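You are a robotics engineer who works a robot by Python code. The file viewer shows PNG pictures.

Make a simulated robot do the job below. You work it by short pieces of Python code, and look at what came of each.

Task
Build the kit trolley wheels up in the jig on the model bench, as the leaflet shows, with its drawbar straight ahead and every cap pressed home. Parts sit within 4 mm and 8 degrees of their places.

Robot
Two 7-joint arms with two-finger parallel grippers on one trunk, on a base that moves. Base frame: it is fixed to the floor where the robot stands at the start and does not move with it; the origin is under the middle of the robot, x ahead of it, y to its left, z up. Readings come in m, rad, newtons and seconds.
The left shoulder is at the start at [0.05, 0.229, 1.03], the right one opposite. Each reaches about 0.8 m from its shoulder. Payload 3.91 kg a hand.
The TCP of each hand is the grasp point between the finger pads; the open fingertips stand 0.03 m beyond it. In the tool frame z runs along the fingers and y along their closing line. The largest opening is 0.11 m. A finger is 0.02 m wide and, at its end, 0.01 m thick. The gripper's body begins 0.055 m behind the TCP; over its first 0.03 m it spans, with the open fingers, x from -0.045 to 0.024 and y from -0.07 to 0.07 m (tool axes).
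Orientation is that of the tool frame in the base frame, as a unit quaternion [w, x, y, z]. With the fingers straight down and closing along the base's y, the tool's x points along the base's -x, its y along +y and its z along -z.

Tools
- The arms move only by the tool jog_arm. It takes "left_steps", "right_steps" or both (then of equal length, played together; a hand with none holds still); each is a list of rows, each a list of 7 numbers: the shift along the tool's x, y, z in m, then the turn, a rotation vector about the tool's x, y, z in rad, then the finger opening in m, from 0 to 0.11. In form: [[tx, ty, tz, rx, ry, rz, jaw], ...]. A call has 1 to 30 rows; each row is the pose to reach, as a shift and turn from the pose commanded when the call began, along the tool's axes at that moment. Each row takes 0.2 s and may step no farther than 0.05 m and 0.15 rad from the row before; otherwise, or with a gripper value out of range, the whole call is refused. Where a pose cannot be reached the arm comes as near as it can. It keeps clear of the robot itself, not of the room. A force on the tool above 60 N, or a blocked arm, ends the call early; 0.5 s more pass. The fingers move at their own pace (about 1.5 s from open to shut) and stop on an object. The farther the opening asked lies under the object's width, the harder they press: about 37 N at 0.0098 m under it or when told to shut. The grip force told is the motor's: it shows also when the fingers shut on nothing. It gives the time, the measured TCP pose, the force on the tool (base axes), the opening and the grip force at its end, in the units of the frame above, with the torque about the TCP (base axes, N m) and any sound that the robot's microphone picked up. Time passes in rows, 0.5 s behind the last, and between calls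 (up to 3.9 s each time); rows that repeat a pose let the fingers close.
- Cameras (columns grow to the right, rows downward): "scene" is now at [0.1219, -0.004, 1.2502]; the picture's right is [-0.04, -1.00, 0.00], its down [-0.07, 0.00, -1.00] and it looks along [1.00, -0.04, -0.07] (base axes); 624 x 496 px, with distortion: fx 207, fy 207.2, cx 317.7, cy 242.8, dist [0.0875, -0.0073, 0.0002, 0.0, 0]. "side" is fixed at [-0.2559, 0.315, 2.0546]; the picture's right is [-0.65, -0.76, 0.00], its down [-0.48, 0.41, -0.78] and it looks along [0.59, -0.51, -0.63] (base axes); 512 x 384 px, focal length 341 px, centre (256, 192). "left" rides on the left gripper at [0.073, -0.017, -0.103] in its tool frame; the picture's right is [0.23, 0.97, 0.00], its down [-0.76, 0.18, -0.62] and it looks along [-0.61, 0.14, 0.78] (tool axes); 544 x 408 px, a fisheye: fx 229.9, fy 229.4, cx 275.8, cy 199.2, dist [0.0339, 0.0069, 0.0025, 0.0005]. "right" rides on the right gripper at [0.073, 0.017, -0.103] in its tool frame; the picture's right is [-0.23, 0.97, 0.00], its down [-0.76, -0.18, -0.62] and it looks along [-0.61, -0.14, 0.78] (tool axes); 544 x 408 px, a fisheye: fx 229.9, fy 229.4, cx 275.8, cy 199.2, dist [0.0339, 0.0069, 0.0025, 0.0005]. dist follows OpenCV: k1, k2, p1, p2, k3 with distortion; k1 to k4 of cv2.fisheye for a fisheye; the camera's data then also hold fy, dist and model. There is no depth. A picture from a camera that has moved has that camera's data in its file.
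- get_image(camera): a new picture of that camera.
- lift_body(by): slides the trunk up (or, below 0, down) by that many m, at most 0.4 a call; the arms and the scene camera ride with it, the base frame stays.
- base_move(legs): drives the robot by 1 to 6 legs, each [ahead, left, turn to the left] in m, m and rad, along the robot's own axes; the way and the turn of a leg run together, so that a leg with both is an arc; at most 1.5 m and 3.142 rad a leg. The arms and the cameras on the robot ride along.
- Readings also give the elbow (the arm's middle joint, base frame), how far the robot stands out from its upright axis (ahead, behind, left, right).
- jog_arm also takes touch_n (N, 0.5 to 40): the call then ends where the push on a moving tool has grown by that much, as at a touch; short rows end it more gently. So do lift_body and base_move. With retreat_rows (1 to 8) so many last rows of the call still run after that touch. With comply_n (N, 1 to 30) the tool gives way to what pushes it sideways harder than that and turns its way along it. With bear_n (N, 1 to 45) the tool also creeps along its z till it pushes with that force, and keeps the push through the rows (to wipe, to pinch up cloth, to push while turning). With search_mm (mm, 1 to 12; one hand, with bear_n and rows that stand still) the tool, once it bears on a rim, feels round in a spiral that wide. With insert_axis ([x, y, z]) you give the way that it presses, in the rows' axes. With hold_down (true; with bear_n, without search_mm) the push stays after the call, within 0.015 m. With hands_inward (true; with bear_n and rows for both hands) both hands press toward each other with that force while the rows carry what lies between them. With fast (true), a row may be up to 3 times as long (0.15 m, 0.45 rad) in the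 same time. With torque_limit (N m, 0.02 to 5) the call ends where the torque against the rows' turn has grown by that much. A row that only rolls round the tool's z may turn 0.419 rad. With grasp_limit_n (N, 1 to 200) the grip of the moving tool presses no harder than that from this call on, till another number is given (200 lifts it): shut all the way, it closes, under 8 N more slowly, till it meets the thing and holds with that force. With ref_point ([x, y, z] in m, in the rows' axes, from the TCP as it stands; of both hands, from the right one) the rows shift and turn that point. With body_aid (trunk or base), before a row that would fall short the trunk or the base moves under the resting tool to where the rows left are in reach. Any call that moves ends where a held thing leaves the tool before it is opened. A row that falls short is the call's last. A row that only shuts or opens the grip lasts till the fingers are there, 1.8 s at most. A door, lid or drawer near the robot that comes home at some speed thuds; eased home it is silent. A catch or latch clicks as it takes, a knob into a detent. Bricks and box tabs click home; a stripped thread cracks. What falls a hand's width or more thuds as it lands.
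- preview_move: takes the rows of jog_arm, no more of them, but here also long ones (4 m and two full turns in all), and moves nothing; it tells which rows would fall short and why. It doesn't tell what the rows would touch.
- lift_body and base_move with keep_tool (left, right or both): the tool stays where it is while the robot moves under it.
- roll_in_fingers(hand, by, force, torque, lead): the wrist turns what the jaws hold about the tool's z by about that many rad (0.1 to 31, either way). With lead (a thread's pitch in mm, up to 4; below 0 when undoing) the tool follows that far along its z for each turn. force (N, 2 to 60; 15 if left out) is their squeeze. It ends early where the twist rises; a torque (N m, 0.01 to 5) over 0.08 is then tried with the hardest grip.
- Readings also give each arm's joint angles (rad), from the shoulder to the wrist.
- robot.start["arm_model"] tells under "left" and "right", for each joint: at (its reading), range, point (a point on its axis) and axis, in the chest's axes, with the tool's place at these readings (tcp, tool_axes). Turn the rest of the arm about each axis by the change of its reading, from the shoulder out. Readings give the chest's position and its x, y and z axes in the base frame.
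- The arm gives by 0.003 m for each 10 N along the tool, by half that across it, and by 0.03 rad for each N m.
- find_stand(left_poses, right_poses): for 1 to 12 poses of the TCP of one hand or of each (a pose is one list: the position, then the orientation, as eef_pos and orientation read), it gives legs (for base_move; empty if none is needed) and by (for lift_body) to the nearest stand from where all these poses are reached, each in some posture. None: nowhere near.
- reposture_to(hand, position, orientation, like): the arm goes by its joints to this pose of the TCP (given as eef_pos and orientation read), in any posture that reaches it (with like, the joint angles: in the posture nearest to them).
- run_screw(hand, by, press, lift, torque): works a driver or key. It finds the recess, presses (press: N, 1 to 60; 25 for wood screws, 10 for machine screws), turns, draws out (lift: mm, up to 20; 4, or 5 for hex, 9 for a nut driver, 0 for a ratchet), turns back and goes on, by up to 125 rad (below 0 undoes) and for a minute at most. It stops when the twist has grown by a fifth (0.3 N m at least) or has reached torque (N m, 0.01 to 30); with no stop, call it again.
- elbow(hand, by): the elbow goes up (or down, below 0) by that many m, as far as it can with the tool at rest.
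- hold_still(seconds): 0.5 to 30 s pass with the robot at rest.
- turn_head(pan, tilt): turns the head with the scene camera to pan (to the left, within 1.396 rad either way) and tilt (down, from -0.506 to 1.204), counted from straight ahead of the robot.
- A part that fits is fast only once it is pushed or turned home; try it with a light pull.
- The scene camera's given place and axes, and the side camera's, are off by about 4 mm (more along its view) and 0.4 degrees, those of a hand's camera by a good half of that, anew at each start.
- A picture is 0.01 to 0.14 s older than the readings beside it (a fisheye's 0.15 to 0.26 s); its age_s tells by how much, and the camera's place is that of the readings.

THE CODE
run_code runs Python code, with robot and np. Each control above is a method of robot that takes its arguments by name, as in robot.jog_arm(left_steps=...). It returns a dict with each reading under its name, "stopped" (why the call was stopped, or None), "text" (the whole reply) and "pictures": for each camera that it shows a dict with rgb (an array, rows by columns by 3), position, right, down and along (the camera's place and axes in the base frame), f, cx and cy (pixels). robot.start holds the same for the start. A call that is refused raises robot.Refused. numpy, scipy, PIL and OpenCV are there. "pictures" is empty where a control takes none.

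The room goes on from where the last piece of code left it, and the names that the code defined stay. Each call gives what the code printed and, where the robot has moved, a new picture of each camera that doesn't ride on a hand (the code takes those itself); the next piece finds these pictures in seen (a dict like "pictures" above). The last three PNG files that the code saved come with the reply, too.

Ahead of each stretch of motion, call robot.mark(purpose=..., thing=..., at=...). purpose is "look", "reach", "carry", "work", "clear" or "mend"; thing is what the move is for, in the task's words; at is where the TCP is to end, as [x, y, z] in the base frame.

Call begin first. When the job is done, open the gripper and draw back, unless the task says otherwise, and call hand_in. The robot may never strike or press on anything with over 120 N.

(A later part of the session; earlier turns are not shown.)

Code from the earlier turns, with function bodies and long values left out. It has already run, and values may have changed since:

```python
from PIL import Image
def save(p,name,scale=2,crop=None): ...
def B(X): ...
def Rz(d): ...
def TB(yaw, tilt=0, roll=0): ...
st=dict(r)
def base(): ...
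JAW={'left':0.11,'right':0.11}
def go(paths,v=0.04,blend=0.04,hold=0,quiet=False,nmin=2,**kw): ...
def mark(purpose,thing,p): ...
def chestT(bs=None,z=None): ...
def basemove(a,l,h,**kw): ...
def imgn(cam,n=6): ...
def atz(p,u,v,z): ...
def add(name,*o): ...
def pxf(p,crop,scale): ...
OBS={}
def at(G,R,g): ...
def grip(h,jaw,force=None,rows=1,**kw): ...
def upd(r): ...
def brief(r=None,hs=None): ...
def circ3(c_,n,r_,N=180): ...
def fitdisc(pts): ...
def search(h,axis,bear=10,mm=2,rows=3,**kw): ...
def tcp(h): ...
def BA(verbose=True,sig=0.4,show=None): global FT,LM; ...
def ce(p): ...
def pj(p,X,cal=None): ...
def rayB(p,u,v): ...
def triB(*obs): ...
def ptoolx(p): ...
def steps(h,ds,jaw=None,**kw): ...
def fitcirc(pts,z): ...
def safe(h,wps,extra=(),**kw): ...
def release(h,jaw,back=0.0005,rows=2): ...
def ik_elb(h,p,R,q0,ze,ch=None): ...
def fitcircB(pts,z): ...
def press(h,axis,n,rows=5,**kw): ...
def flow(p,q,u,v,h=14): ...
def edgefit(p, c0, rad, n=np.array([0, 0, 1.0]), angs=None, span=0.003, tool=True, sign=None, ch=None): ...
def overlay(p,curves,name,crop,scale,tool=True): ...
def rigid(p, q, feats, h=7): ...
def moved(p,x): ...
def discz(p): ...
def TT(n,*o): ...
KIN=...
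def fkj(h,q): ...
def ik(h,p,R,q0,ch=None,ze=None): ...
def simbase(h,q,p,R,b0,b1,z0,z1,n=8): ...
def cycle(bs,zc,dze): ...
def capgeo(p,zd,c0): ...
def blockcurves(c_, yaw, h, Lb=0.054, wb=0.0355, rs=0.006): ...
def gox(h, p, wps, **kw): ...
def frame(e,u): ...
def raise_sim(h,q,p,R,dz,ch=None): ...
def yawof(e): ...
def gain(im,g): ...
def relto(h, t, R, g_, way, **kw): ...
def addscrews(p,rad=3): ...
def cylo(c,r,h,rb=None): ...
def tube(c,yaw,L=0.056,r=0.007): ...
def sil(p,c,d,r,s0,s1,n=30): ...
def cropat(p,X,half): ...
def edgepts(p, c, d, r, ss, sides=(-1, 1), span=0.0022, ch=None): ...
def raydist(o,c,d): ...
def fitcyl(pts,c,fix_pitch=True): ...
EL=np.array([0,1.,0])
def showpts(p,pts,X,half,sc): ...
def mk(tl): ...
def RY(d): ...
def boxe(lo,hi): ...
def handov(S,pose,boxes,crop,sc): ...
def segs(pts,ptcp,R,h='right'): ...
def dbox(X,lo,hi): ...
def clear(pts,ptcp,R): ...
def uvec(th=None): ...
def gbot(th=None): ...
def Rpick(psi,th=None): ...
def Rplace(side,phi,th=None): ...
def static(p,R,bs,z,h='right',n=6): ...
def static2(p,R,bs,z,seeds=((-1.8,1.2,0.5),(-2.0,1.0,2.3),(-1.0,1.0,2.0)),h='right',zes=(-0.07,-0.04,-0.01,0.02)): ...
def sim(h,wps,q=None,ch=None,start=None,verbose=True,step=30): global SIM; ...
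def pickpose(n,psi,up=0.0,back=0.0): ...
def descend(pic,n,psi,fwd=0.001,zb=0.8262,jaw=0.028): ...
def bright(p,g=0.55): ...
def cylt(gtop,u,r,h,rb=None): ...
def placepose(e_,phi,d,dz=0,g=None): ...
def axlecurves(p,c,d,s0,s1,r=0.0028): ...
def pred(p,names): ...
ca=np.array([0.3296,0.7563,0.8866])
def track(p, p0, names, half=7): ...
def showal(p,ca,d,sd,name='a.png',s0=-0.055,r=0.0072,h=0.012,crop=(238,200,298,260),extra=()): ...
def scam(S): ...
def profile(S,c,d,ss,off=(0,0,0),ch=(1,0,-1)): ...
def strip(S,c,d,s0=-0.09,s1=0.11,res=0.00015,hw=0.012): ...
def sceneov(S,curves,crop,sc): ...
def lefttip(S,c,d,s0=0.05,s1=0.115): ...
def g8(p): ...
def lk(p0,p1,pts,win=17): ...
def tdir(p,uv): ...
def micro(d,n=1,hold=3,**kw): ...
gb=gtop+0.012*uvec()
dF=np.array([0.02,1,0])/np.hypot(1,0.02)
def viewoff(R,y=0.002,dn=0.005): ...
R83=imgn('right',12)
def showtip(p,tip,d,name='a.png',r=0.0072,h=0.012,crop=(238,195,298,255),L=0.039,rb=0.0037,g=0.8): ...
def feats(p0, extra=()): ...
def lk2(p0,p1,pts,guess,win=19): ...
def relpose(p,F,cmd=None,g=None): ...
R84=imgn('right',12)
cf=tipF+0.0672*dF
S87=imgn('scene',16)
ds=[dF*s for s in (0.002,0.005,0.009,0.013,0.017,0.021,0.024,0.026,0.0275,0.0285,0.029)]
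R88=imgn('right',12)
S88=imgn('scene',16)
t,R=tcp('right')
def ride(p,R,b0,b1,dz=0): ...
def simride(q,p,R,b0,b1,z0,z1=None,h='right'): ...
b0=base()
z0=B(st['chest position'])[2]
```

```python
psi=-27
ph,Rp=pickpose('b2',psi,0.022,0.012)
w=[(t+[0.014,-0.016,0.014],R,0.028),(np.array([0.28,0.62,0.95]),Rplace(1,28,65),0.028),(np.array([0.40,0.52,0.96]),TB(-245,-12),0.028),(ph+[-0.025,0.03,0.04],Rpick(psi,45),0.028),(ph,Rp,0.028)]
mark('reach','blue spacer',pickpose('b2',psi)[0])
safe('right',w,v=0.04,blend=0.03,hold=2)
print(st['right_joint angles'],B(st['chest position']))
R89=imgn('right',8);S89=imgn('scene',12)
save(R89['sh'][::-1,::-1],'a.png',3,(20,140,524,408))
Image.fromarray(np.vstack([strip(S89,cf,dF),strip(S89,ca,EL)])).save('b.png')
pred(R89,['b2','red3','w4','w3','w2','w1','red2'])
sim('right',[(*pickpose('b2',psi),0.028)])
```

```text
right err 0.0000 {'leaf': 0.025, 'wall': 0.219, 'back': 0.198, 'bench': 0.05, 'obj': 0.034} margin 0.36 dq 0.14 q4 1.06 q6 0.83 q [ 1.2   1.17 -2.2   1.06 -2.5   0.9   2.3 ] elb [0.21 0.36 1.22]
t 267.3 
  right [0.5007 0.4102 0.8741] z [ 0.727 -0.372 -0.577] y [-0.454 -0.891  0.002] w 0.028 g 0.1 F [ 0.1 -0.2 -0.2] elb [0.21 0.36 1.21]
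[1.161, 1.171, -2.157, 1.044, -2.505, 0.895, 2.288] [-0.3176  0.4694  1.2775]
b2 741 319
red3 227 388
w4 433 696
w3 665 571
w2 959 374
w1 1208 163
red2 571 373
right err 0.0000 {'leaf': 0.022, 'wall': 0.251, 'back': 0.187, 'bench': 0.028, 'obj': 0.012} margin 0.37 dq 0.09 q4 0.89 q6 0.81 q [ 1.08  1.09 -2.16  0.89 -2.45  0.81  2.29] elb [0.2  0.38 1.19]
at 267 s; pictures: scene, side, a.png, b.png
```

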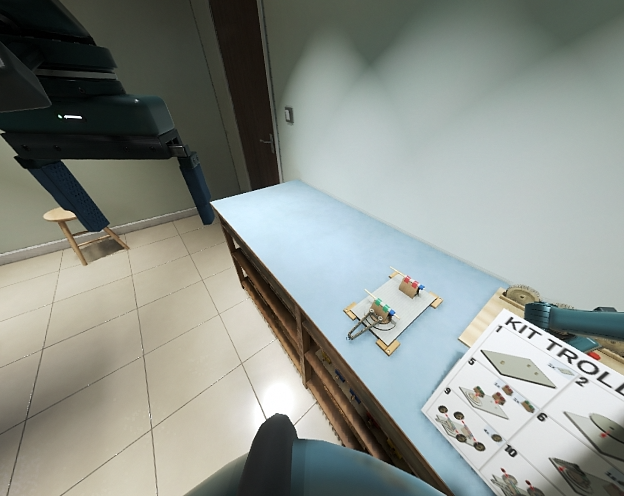

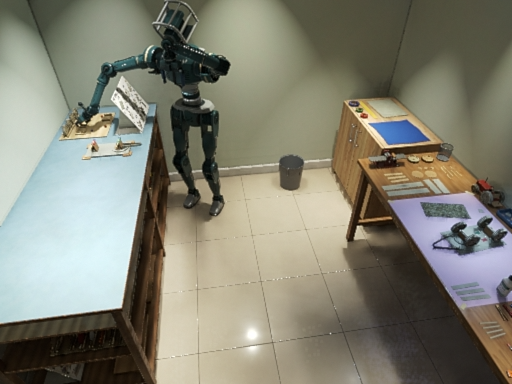

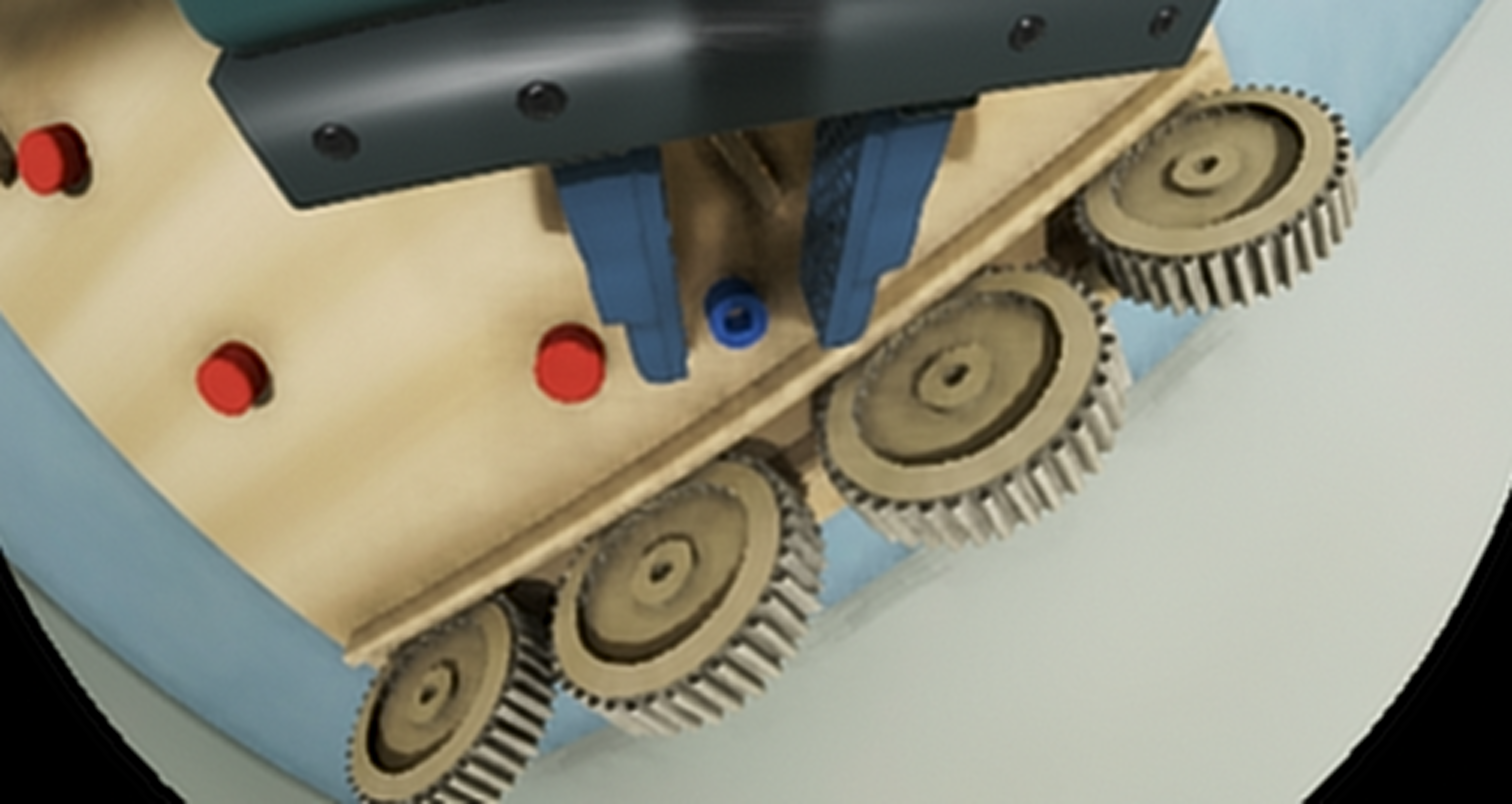

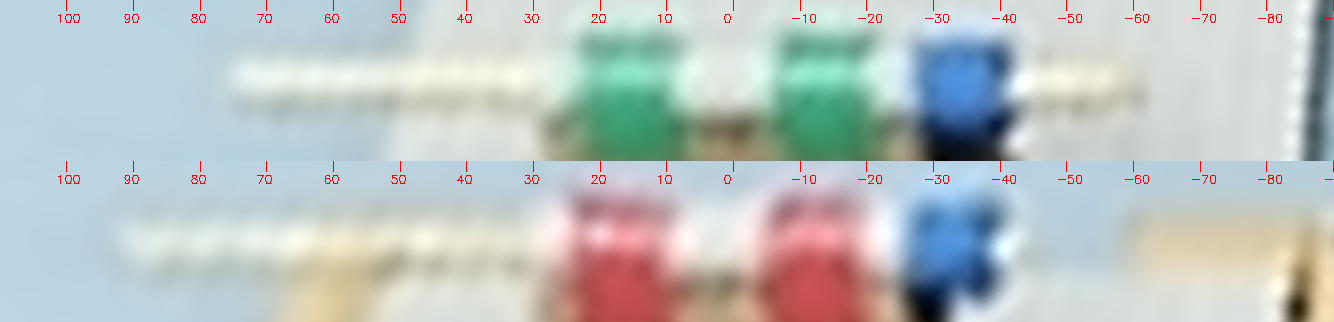

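```python
f=pxf(R89,(20,140),3)
add('b2',f(739,320));add('red3',f(226,384));add('red2',f(570,371));add('w4',f(430,694));add('w3',f(661,571));add('w2',f(956,374));add('w1',f(1207,165));add('red4',f(41,163))
BA(show=['b2','red2','w1','w2'])
descend(R89,'b2',psi,fwd=0.0005,jaw=0.027)
grip('right',0.0,force=15)
R90=imgn('right',12)
save(R90['sh'][::-1,::-1],'a.png',3,(20,140,524,408))
pred(R90,['b2','red3','w4','w3','w2','w1','red2'])
```

```text
right [ 0.6  3.2 -2.8 -2.2  0.1 -2.8] +- [0.2 0.3 0.3 1.  0.8 0.7]
w1       [0.5614 0.5198 0.8661] [0.5 0.3 0.5] [0.3, 0.5, 0.1, 0.2, 0.6, 0.2, 0.6, 0.1]
w2       [0.5614 0.4326 0.8659] [0.4 0.3 0.5] [0.2, 0.5, 0.4, 0.3, 0.3, 0.5, 0.6, 0.2]
red2     [0.514  0.354  0.8375] [0.3 0.3 0.5] [0.2, 0.2, 0.2, 0.2, 0.6, 0.6, 0.5, 0.5]
b2       [0.529  0.3971 0.8379] [0.4 0.3 0.5] [0.3, 0.5, 0.3, 0.6, 0.5, 0.1, 0.5, 0.3]
t 269.0 
  right [0.5124 0.4069 0.8564] z [ 0.73  -0.368 -0.576] y [-0.454 -0.891 -0.007] w 0.0272 g 0.1 F [-0.2  0.9  0. ] elb [0.2  0.38 1.19]
t 270.2 
  right [0.5124 0.4067 0.8564] z [ 0.73  -0.368 -0.576] y [-0.454 -0.891 -0.007] w 0.0142 g 14.1 F [ 0.4 -0.2 -0.1] elb [0.2  0.38 1.19]
b2 737 307
red3 168 383
w4 397 725
w3 651 592
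w2 985 367
w1 1252 133
red2 544 368
at 270 s; pictures: scene, side, a.png
```

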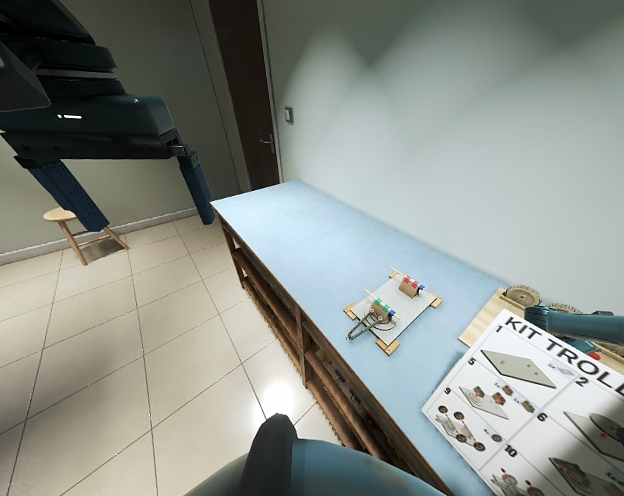

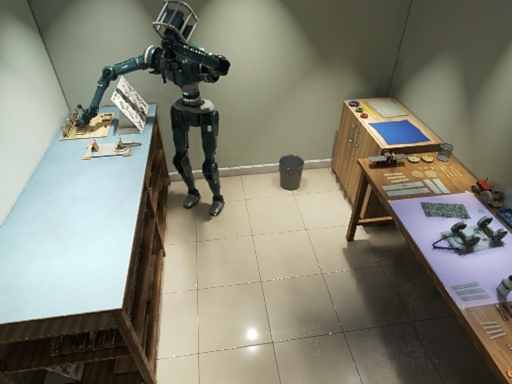

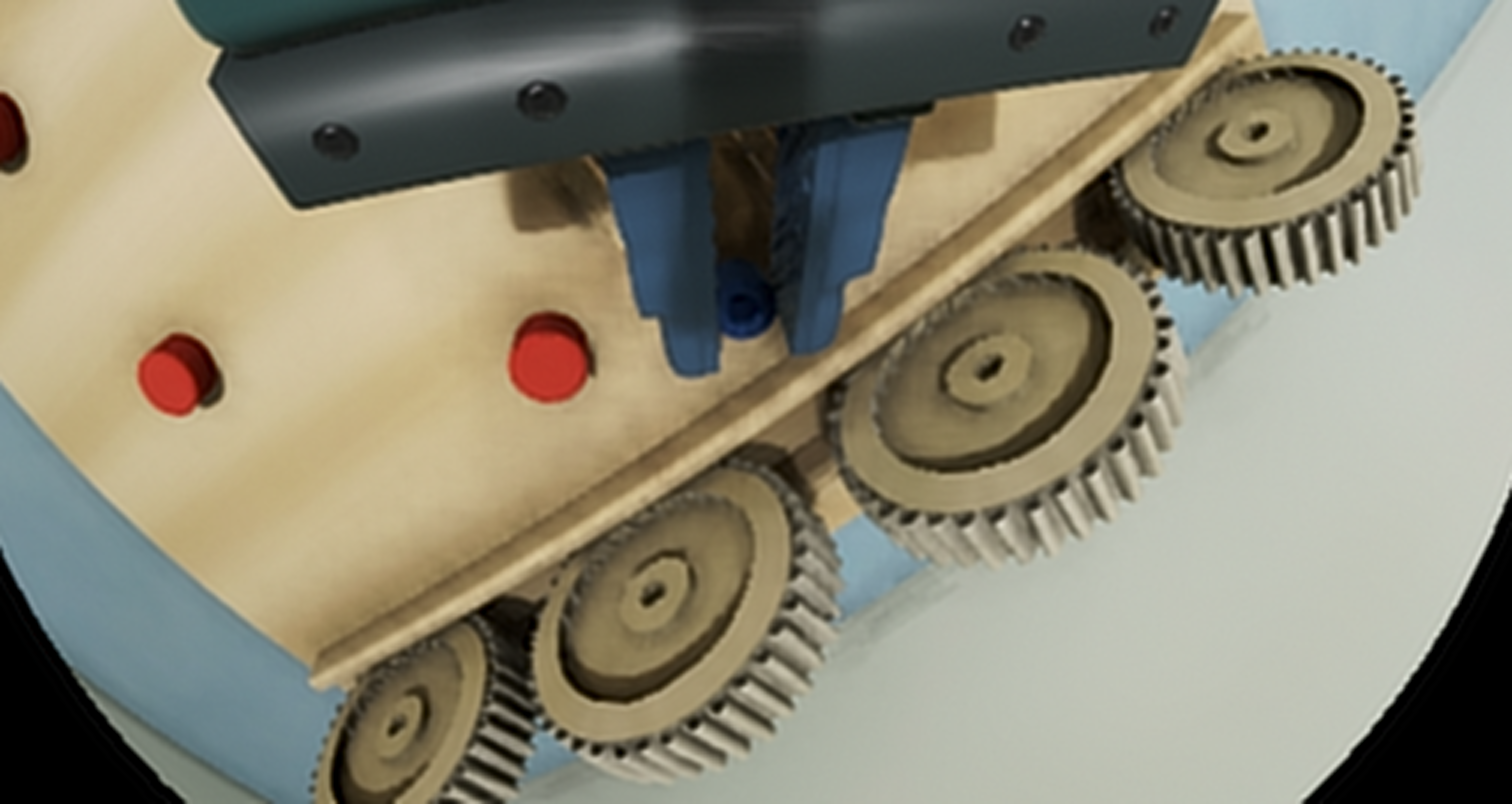

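```python
f=pxf(R90,(20,140),3)
add('red3',f(169,380));add('red2',f(547,365));add('w4',f(397,727));add('w3',f(653,594));add('w2',f(989,367));add('w1',f(1257,131))
BA(show=['b2'])
t,R=ptoolx(R90);gtop=R.T@(atz(*f(743,306),0.8384)-t);print(gtop);gtop[1]=-0.0003;gb=gtop+0.012*uvec()
t,R=tcp('right')
w=[(t+[-0.008,0.006,0.04],R,0),(np.array([0.42,0.52,0.98]),TB(-170,-20),0)]
sim('right',w);assert SIM['leaf']>0.02
mark('carry','blue spacer',placepose('RL',-25,0)[0])
go({'right':w},v=0.04,blend=0.03)
simride(np.array(st['right_joint angles']),*tcp('right'),base(),(-0.312,0.63,68),B(st['chest position'])[2])
basemove(-0.312,0.63,68);print(base(),st['right_joint angles'])
S91=imgn('scene',12);R91=imgn('right',8)
save(R91['sh'][::-1,::-1],'a.png',3,(20,140,524,408))
```

```text
right [ 0.6  3.1 -2.8 -2.5  0.2 -2.8] +- [0.2 0.3 0.3 1.  0.8 0.7]
b2       [0.529  0.3972 0.8379] [0.4 0.3 0.5] [0.3, 0.5, 0.3, 0.6, 0.5, 0.1, 0.5, 0.3]
[-0.0029 -0.0002  0.0253]
right err 0.0000 {'leaf': 0.029, 'wall': 0.166, 'back': 0.187, 'bench': 0.037, 'obj': 0.021} margin 0.35 dq 0.13 q4 0.93 q6 0.83 q [ 1.6   1.49 -1.99  1.47 -1.84  0.97  1.  ] elb [0.19 0.28 1.27]
t 272.6 
  right [0.4206 0.521  0.9786] z [ 0.338  0.053 -0.94 ] y [ 0.173 -0.985  0.006] w 0.0141 g 13.7 F [ 0.4 -0.3  0. ] elb [0.19 0.28 1.27]
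ride {'leaf': 0.106, 'wall': 0.169, 'back': 0.212, 'bench': 0.196, 'obj': 0.127} -> [0.409 0.784 0.979]
t 274.5 
  right [0.4111 0.782  0.9786] z [ 0.328  0.1   -0.939] y [ 0.307 -0.952  0.005] w 0.0141 g 13.7 F [0.5 0.5 1. ] elb [0.22 0.51 1.27]
stands out [0.459, 0.295, 0.473, 0.671]
(np.float64(-0.3119548864783817), np.float64(0.6295163848560733), np.float64(67.60586979511103)) [1.524, 1.485, -1.908, 1.468, -1.852, 0.983, 1.0]
at 275 s; pictures: scene, side, a.png
```

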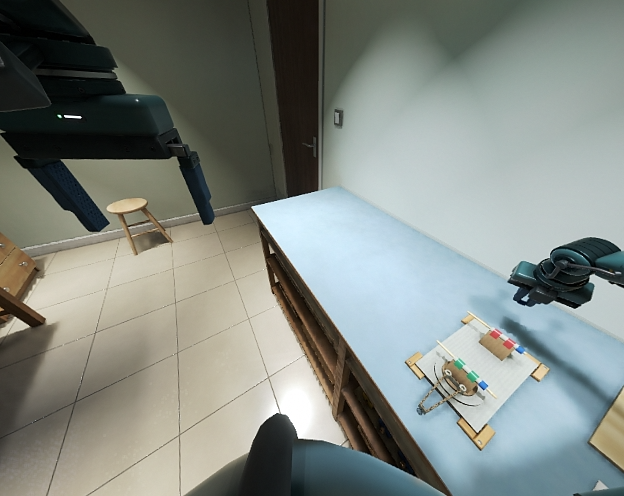

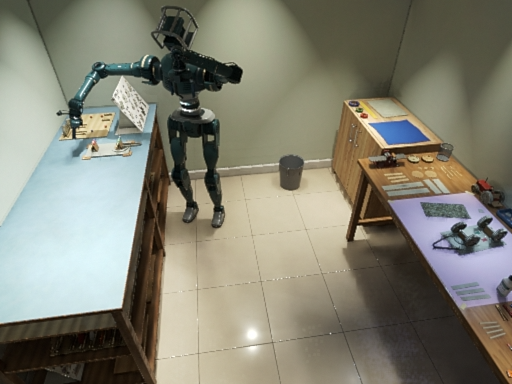

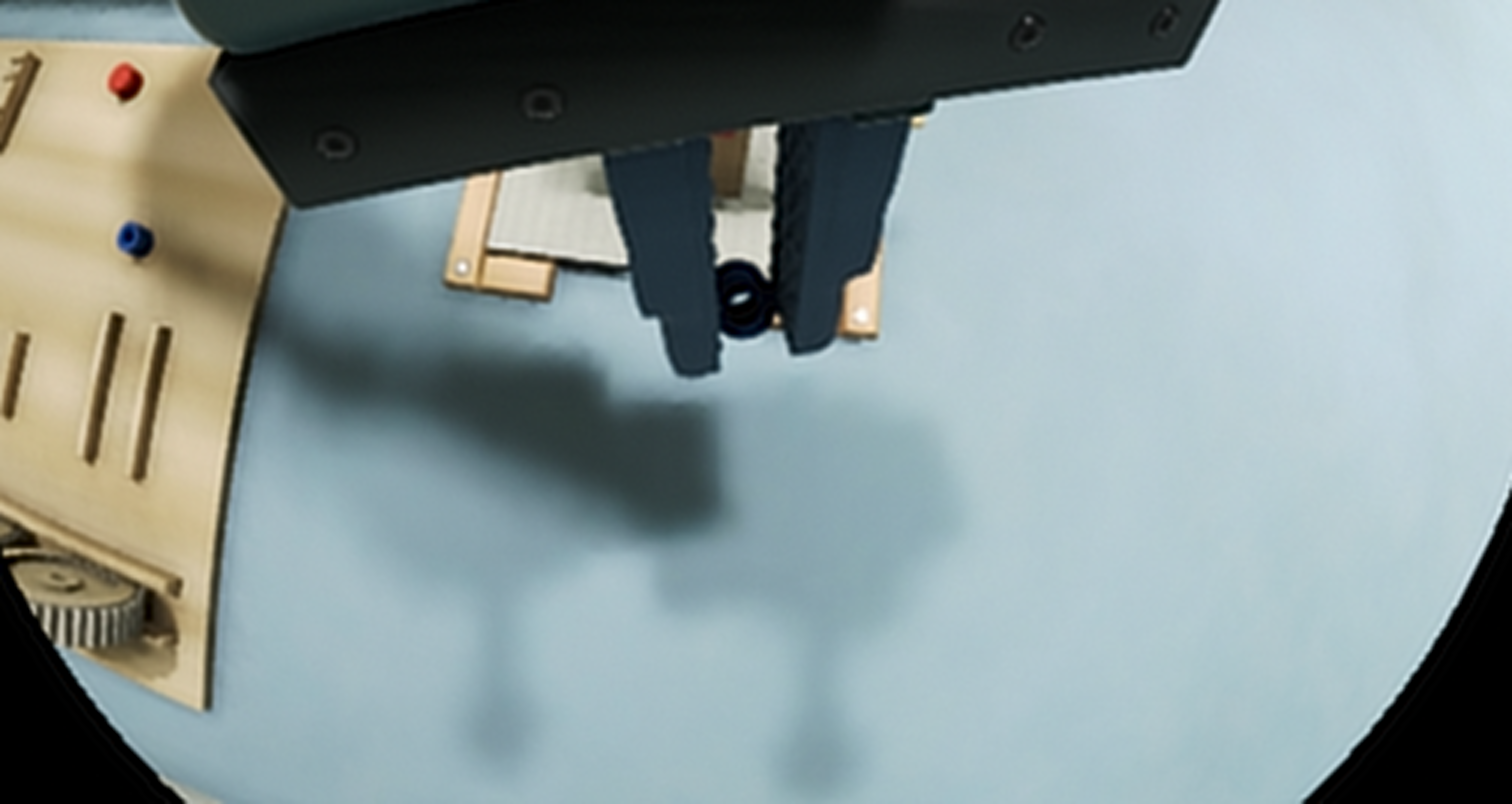

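```python
pred(R91,['sBR','sBL','b1','red1'])
tipRL=np.array([0.3290,0.8470,0.8866]);dRL=np.array([0.003,-1,0]);phi=-25
Rq=Rplace(-1,phi);L=tipRL-0.013*dRL+viewoff(Rq,0.0015,0.0048);print(viewoff(Rq))
pp=at(L,Rq,gb)
w=[(np.array([0.33,0.875,0.96]),RY(phi/2)@TB(-115,12),0),(pp+[0,0.012,0.02],Rplace(-1,phi,60),0),(pp,Rq,0)]
sim('right',w+[(at([0.329,0.786,0.8866],Rq,gb),Rq,0)]);assert SIM['ok']
go({'right':w},v=0.04,blend=0.025,hold=3)
R92=imgn('right',12);S92=imgn('scene',16)
save(R92['sh'][::-1,::-1],'a.png',3,(20,140,524,408))
pred(R92,['sBR','sBL','sFL','sFR','b1','red1','w1'])
```

```text
sBR 466 268
sBL 863 315
b1 133 236
red1 123 78
[ 0.0039  0.     -0.0037]
right err 0.0000 {'leaf': 0.118, 'wall': 0.403, 'back': 0.221, 'bench': 0.092, 'obj': 0.05} margin 0.42 dq 0.17 q4 0.83 q6 0.99 q [ 1.4   0.88 -2.14  1.18 -1.81  1.51  0.18] elb [0.21 0.69 1.23]
t 278.2 
  right [0.3255 0.8897 0.9001] z [ 0.344 -0.572 -0.745] y [ 0.908 -0.     0.419] w 0.0141 g 14.0 F [-0.5  0.2 -0.1] elb [0.16 0.76 1.2 ]
sBR 635 289
sBL 662 496
sFL 1318 11
sFR 1068 -1
b1 604 200
red1 687 129
w1 419 293
at 278 s; pictures: scene, side, a.png
```

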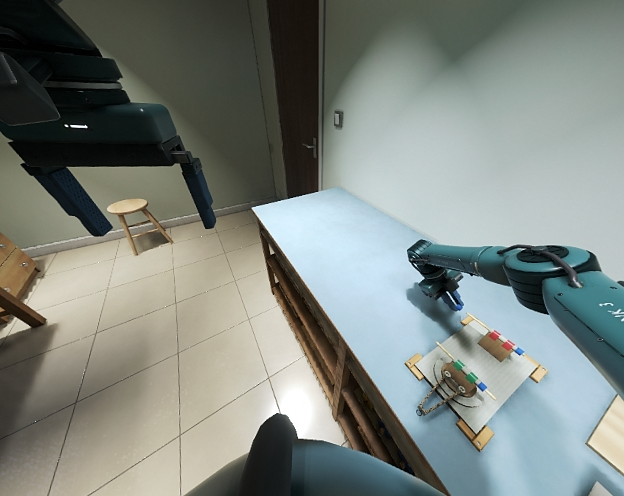

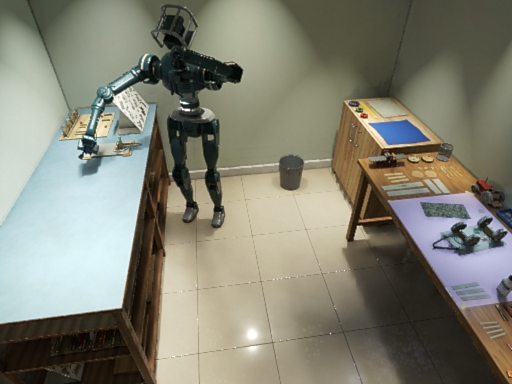

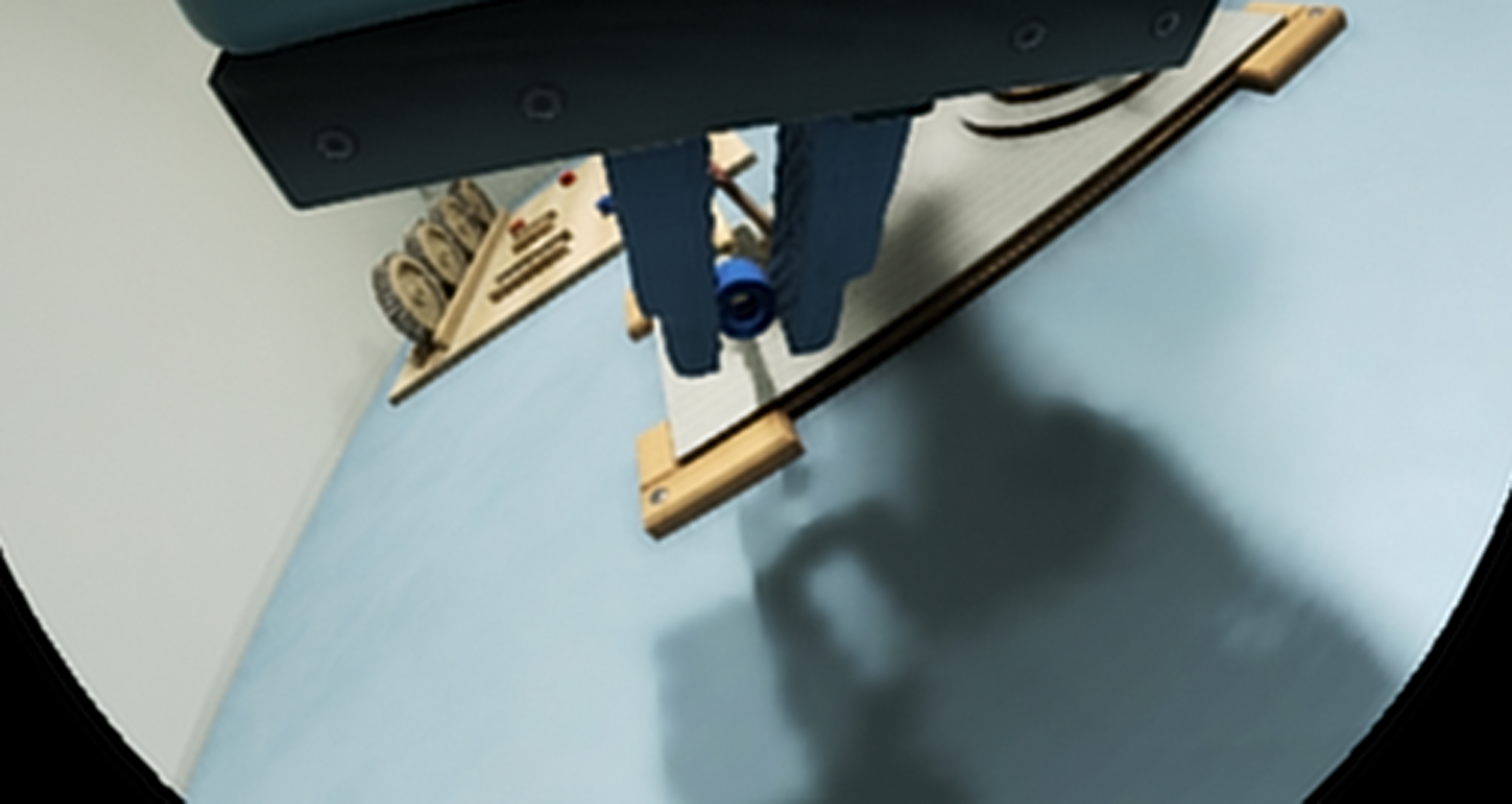

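```python
f=pxf(R92,(20,140),3);add('sBL',f(659,497));add('sFL',f(1316,13));add('w1',f(419,297));add('red4',f(567,176))
OBS['red4'].pop()
f1=pxf(R91,(20,140),3);add('sBR',f1(462,267));add('sBL',f1(861,317));add('b1',f1(130,238));add('red1',f1(120,79))
BA(show=['sBL','sFL','w1','sBR'])
showtip(R92,tipRL,dRL)
Image.fromarray(np.vstack([strip(S,ca,EL) for S in (S91,S92)])).save('b.png')
```

```text
right [ 0.6  3.1 -2.7 -2.6  0.2 -2.6] +- [0.2 0.3 0.3 1.  0.8 0.7]
sFL      [0.0988 0.8414 0.8273] [0.4 0.3 0.4] [0.4, 0.8, 0.3, 0.6, 0.1, 0.2, 0.2, 0.1]
sBR      [0.3911 0.6735 0.8276] [0.2 0.2 0.4] [0.0, 0.2, 0.3, 0.5, 0.5, 0.3, 0.0, 0.6]
w1       [0.5614 0.5198 0.8661] [0.4 0.3 0.5] [0.1, 0.2, 0.7, 0.2, 0.6, 0.1, 0.1, 0.4]
sBL      [0.3911 0.841  0.8274] [0.4 0.3 0.4] [1.2, 0.1, 0.1, 0.1, 0.0, 0.1, 0.3, 0.3]
lead [0.3328 0.8605 0.8821] axis [-0.0021 -1.      0.0009] reading [0.3332 0.8609 0.8827]
at 278 s; pictures: a.png, b.png
```

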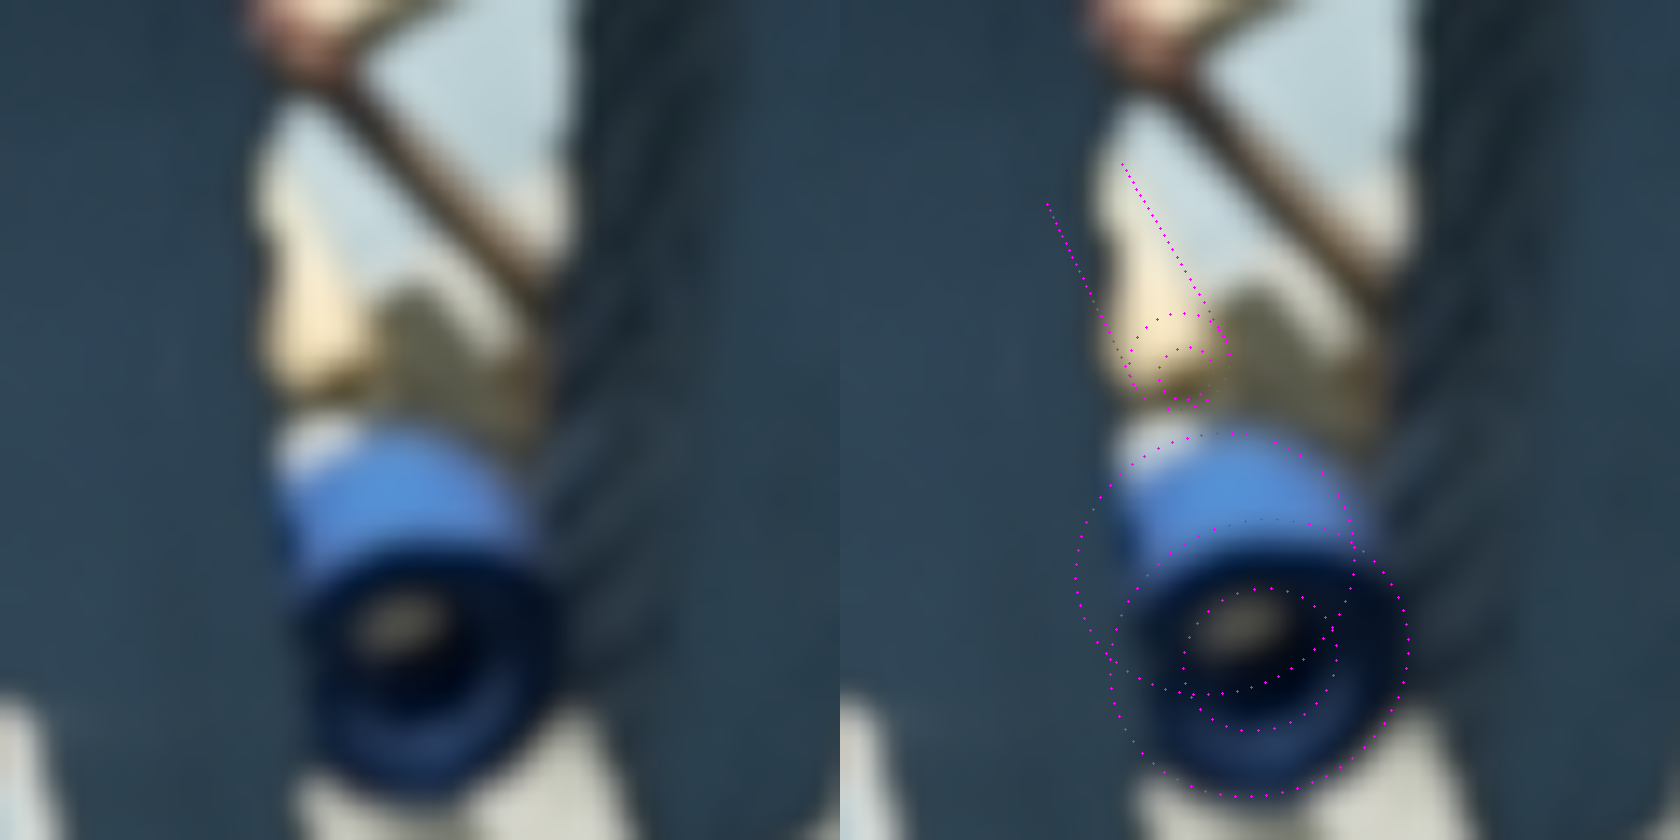

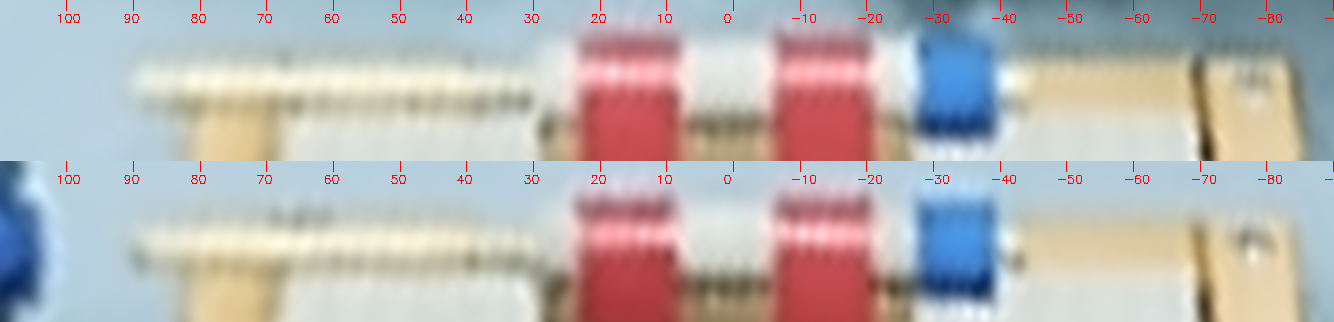

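```python
gtop=np.array([-0.0023,-0.0003,0.0253]);gb=gtop+0.012*uvec()
def atl(o,l):
    O,V=rayB(*o);return O+V*(l-O[1])/V[1]
def px14(p,x,y,crop=(238,195)): return pxf(p,crop,14)(x,y)
def upv(R): return -(R@np.cross([0,1,0],uvec()))
t,R=ptoolx(R92);lead=t+R@gb
tip=atl(px14(R92,328,368),0.8462);print(tip,lead,upv(R))
# same measure on the earlier front-right case
t3,R3_=ptoolx(R83);print('FR',atl(px14(R83,388,372),0.6910),t3+R3_@gb)
aim=tip-0.0008*upv(R)+[0,0.002,0];cmd=aim-lead;print(cmd)
F92=feats(R92);print(len(F92['far']),len(F92['near']))
steps('right',[cmd*[0.5,0.3,0.5],cmd*[1,0.6,1],cmd*[1,0.85,1]]+[cmd]*4)
R93=imgn('right',12);S93=imgn('scene',16);L=relpose(R93,F92,cmd);print(aim)
Image.fromarray(np.hstack([overlay(bright(p,0.55),[],None,(250,205,286,256),14) for p in (R84,R93)])).save('a.png')
```

```text
[0.3297 0.8462 0.8871] [0.3329 0.861  0.8818] [-0.4194  0.0017  0.9078]
FR [0.1681 0.691  0.8865] [0.1606 0.6811 0.8839]
[-0.0029 -0.0128  0.0046]
4 15
t 280.5 
  right [0.322  0.8766 0.9045] z [ 0.344 -0.571 -0.745] y [ 0.908 -0.     0.419] w 0.0141 g 13.6 F [ 0.2 -0.5  0.5] elb [0.18 0.75 1.21]
3 11 lead [329.49 848.45 886.9 ] moved [ -3.4  -12.52   5.13] read [ -3.5 -13.1   4.3] rot [ 1.9 -0.5 -0.9] med 0.2
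[0.33   0.8482 0.8864]
at 280 s; pictures: scene, side, a.png
```

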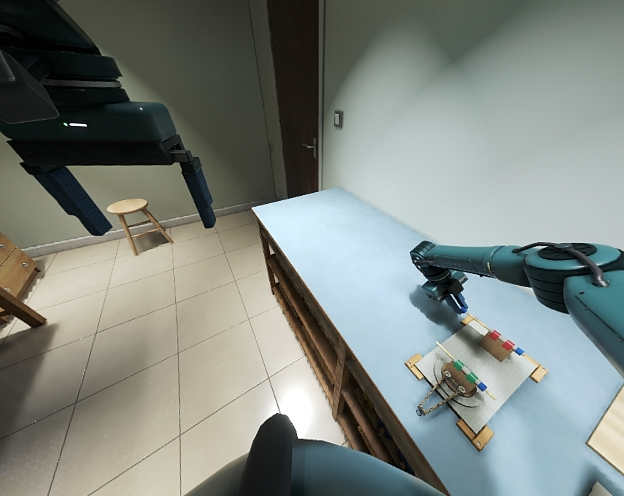

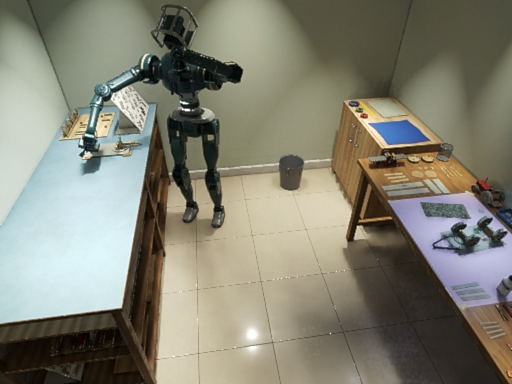

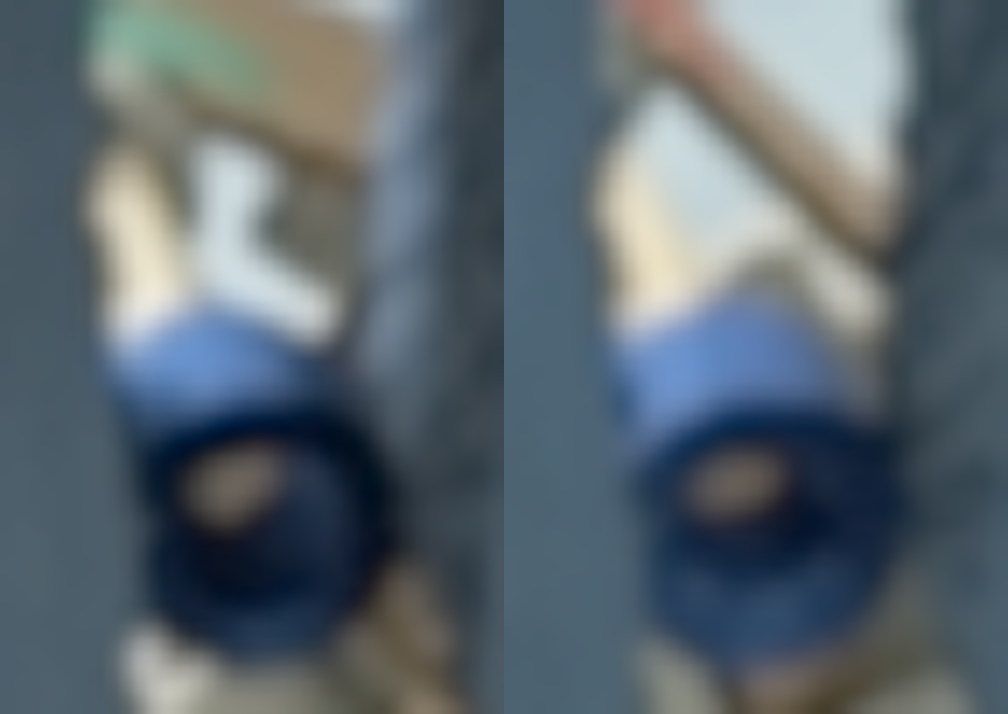

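```python
c_=np.array([0.0004,0,-0.0005]);dL=np.array([0,-1.,0])
steps('right',[c_+dL*s for s in (0.001,0.002,0.003,0.004,0.005,0.006,0.007,0.008,0.009,0.009)],touch_n=3)
R94=imgn('right',12);S94=imgn('scene',16);L=relpose(R94,F92)
Image.fromarray(np.vstack([strip(S,ca,EL) for S in (S93,S94)])).save('b.png')
Image.fromarray(np.hstack([overlay(bright(p,0.55),[],None,(250,205,286,256),14) for p in (R93,R94)])).save('a.png')
```

```text
t 282.7 
  right [0.3222 0.8681 0.9035] z [ 0.344 -0.571 -0.745] y [0.908 0.001 0.419] w 0.0141 g 13.5 F [-0.8 -0.6  0.5] elb [0.18 0.74 1.22]
3 10 lead [330.89 839.69 884.78] moved [ -2.   -21.28   3.01] read [ -3.2 -21.6   3.4] rot [ 1.4  1.2 -3.7] med 0.24
at 283 s; pictures: scene, side, b.png, a.png
```

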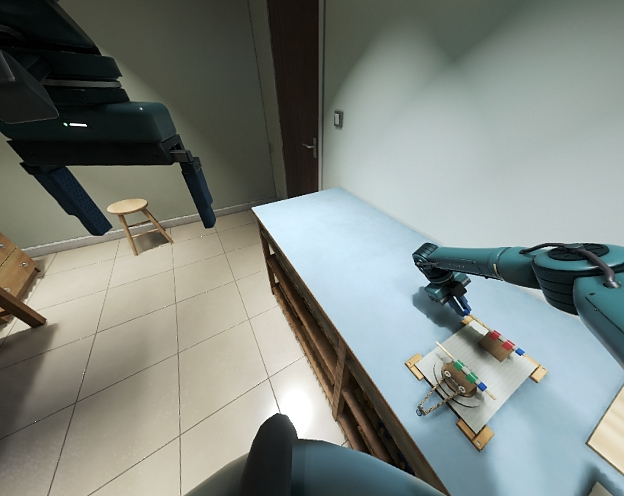

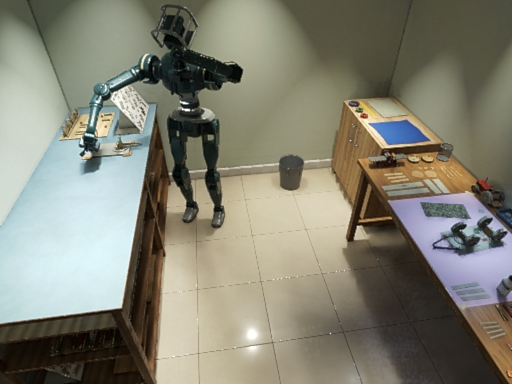

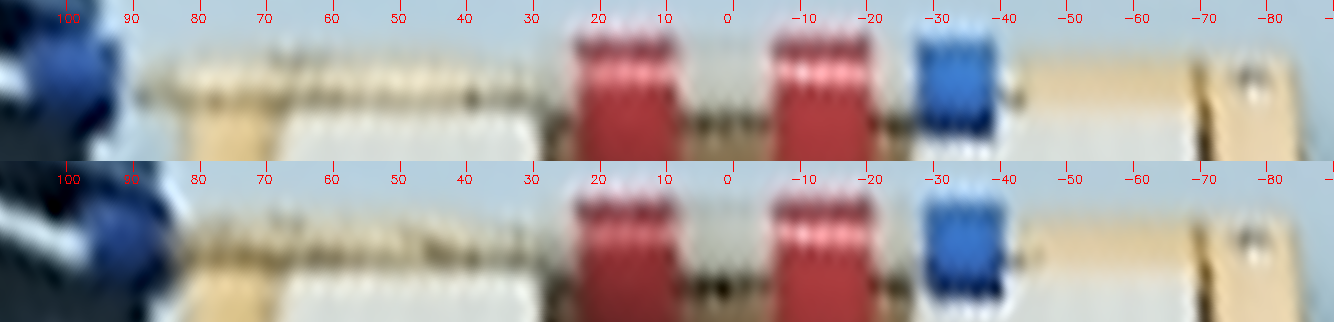

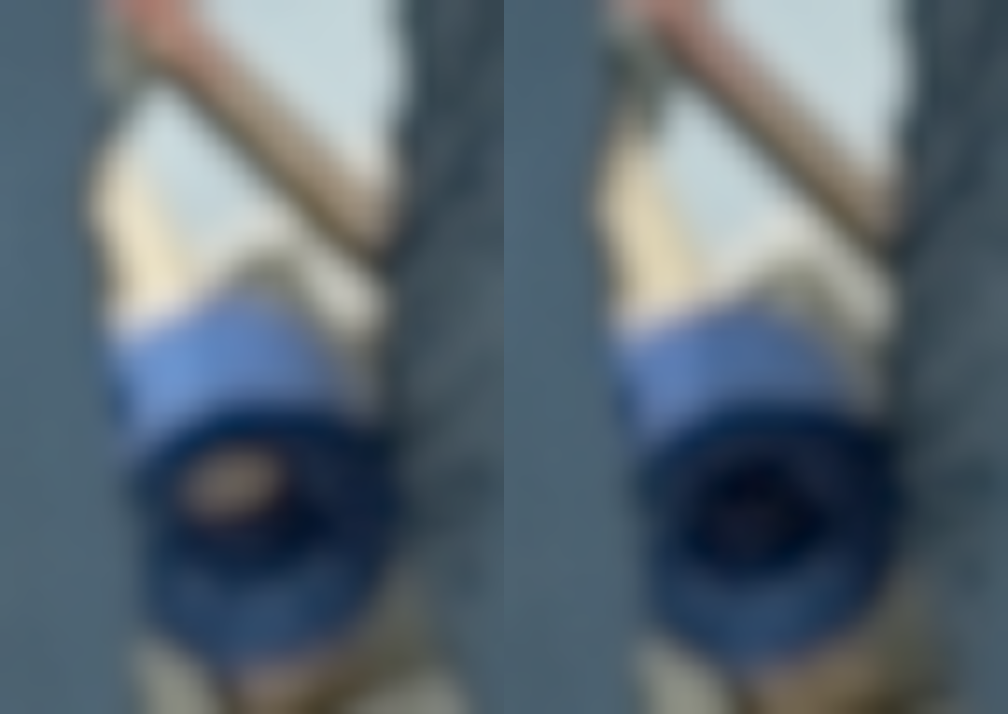

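```python
steps('right',[dL*s for s in (0.002,0.006,0.011,0.016,0.021,0.026,0.031,0.036,0.041,0.046,0.050,0.0525,0.054,0.0548)],touch_n=2)
R95=imgn('right',12);S95=imgn('scene',16);t,R=tcp('right');print(t+R@gb)
Image.fromarray(np.vstack([strip(S,ca,EL) for S in (S94,S95)])).save('b.png')
save(R95['sh'][::-1,::-1],'a.png',3,(20,140,524,408))
```

```text
t 285.8 
  right [0.3225 0.8134 0.9046] z [ 0.344 -0.571 -0.746] y [ 0.908 -0.     0.419] w 0.0141 g 13.8 F [ 0.7 -0.2  0.6] elb [0.21 0.69 1.23]
[0.3304 0.7851 0.8868]
at 286 s; pictures: scene, side, b.png, a.png
```

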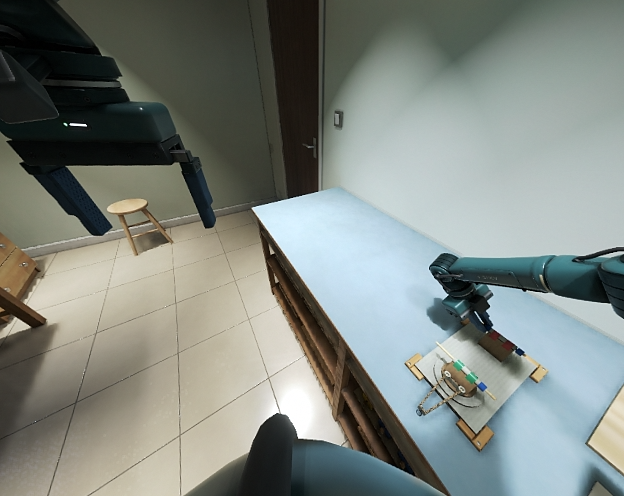

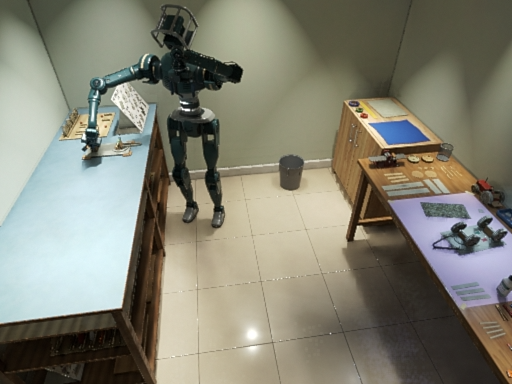

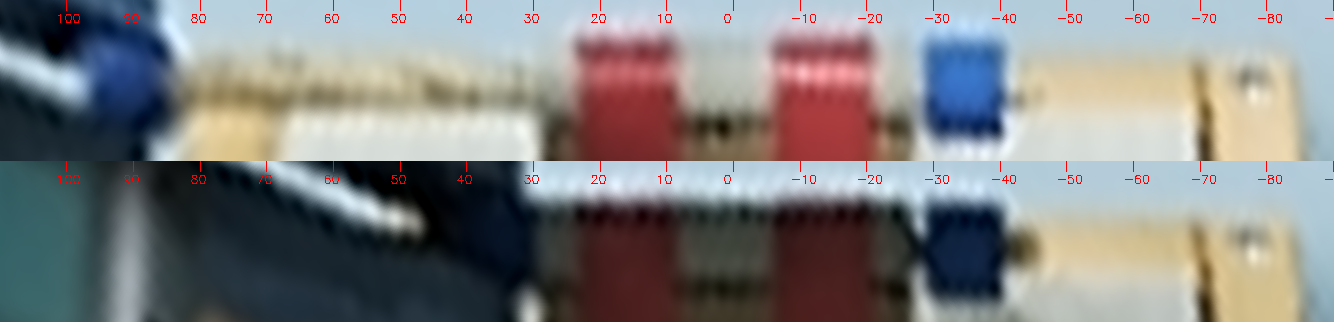

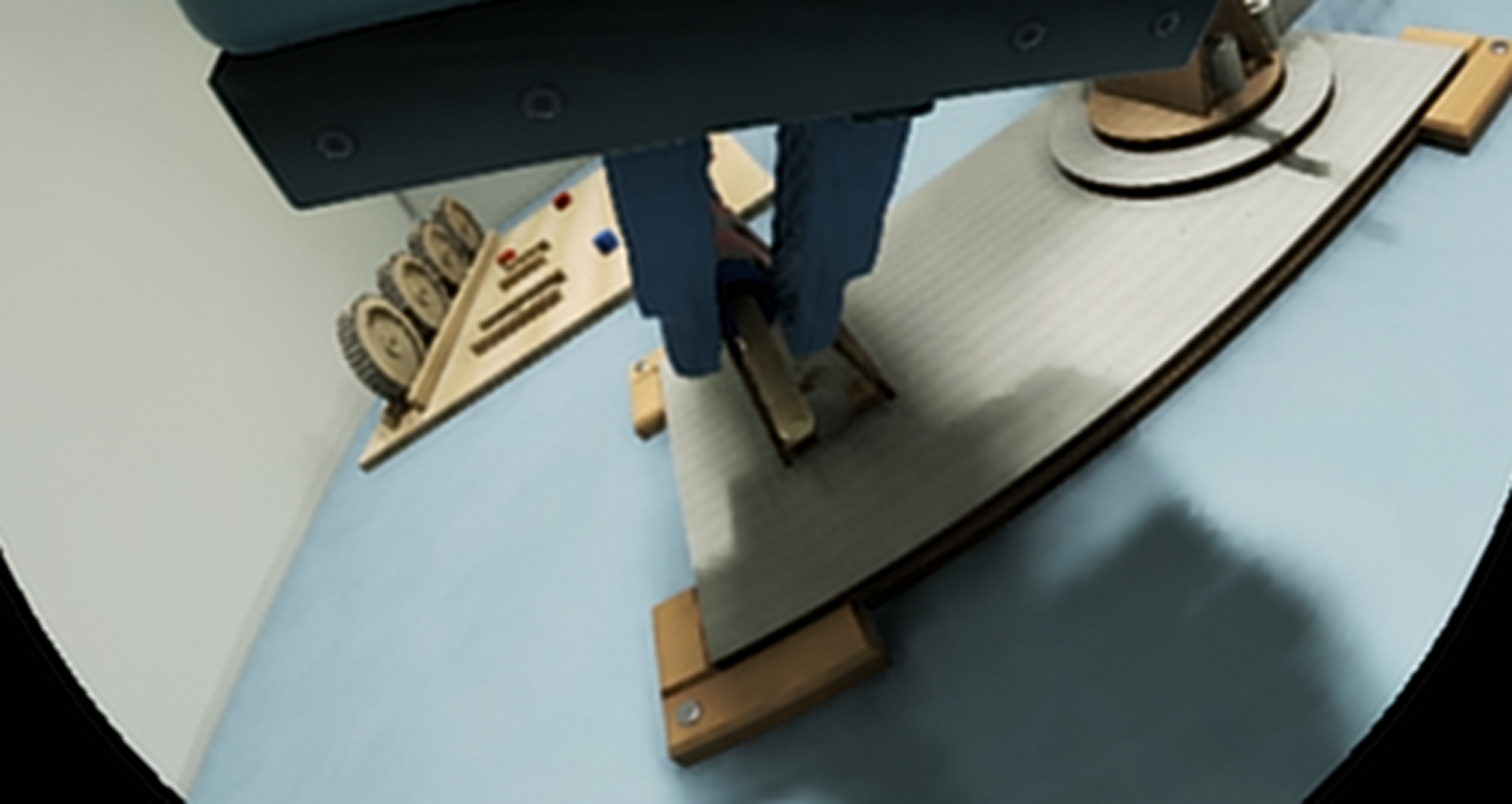

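```python
mark('mend','axle',tcp('right')[0]+[0,0.011,0])
steps('right',[[0,0,0]],jaw=0.021)
t,R=tcp('right')
rows=[[*map(float,R.T@np.array([0,s,0])),0,0,0,j] for s,j in ((0.007,0.021),(0.018,0.020),(0.028,0.014),(0.032,0.011),(0.032,0.011))]
r=upd(robot.jog_arm(right_steps=rows));JAW['right']=0.011;brief(r)
R96=imgn('right',8)
save(R96['sh'][::-1,::-1],'a.png',3,(20,140,524,408))
```

```text
t 286.4 
  right [0.3226 0.8133 0.905 ] z [ 0.35  -0.573 -0.741] y [0.905 0.002 0.426] w 0.0211 g 0.1 F [ 0.  -0.9 -1.1] elb [0.21 0.69 1.23]
t 287.5 
  right [0.3213 0.8454 0.9038] z [ 0.348 -0.575 -0.741] y [0.905 0.001 0.425] w 0.0131 g 0.0 F [-0.3  0.4 -0.6] elb [0.2  0.72 1.22]
at 288 s; pictures: scene, side, a.png
```

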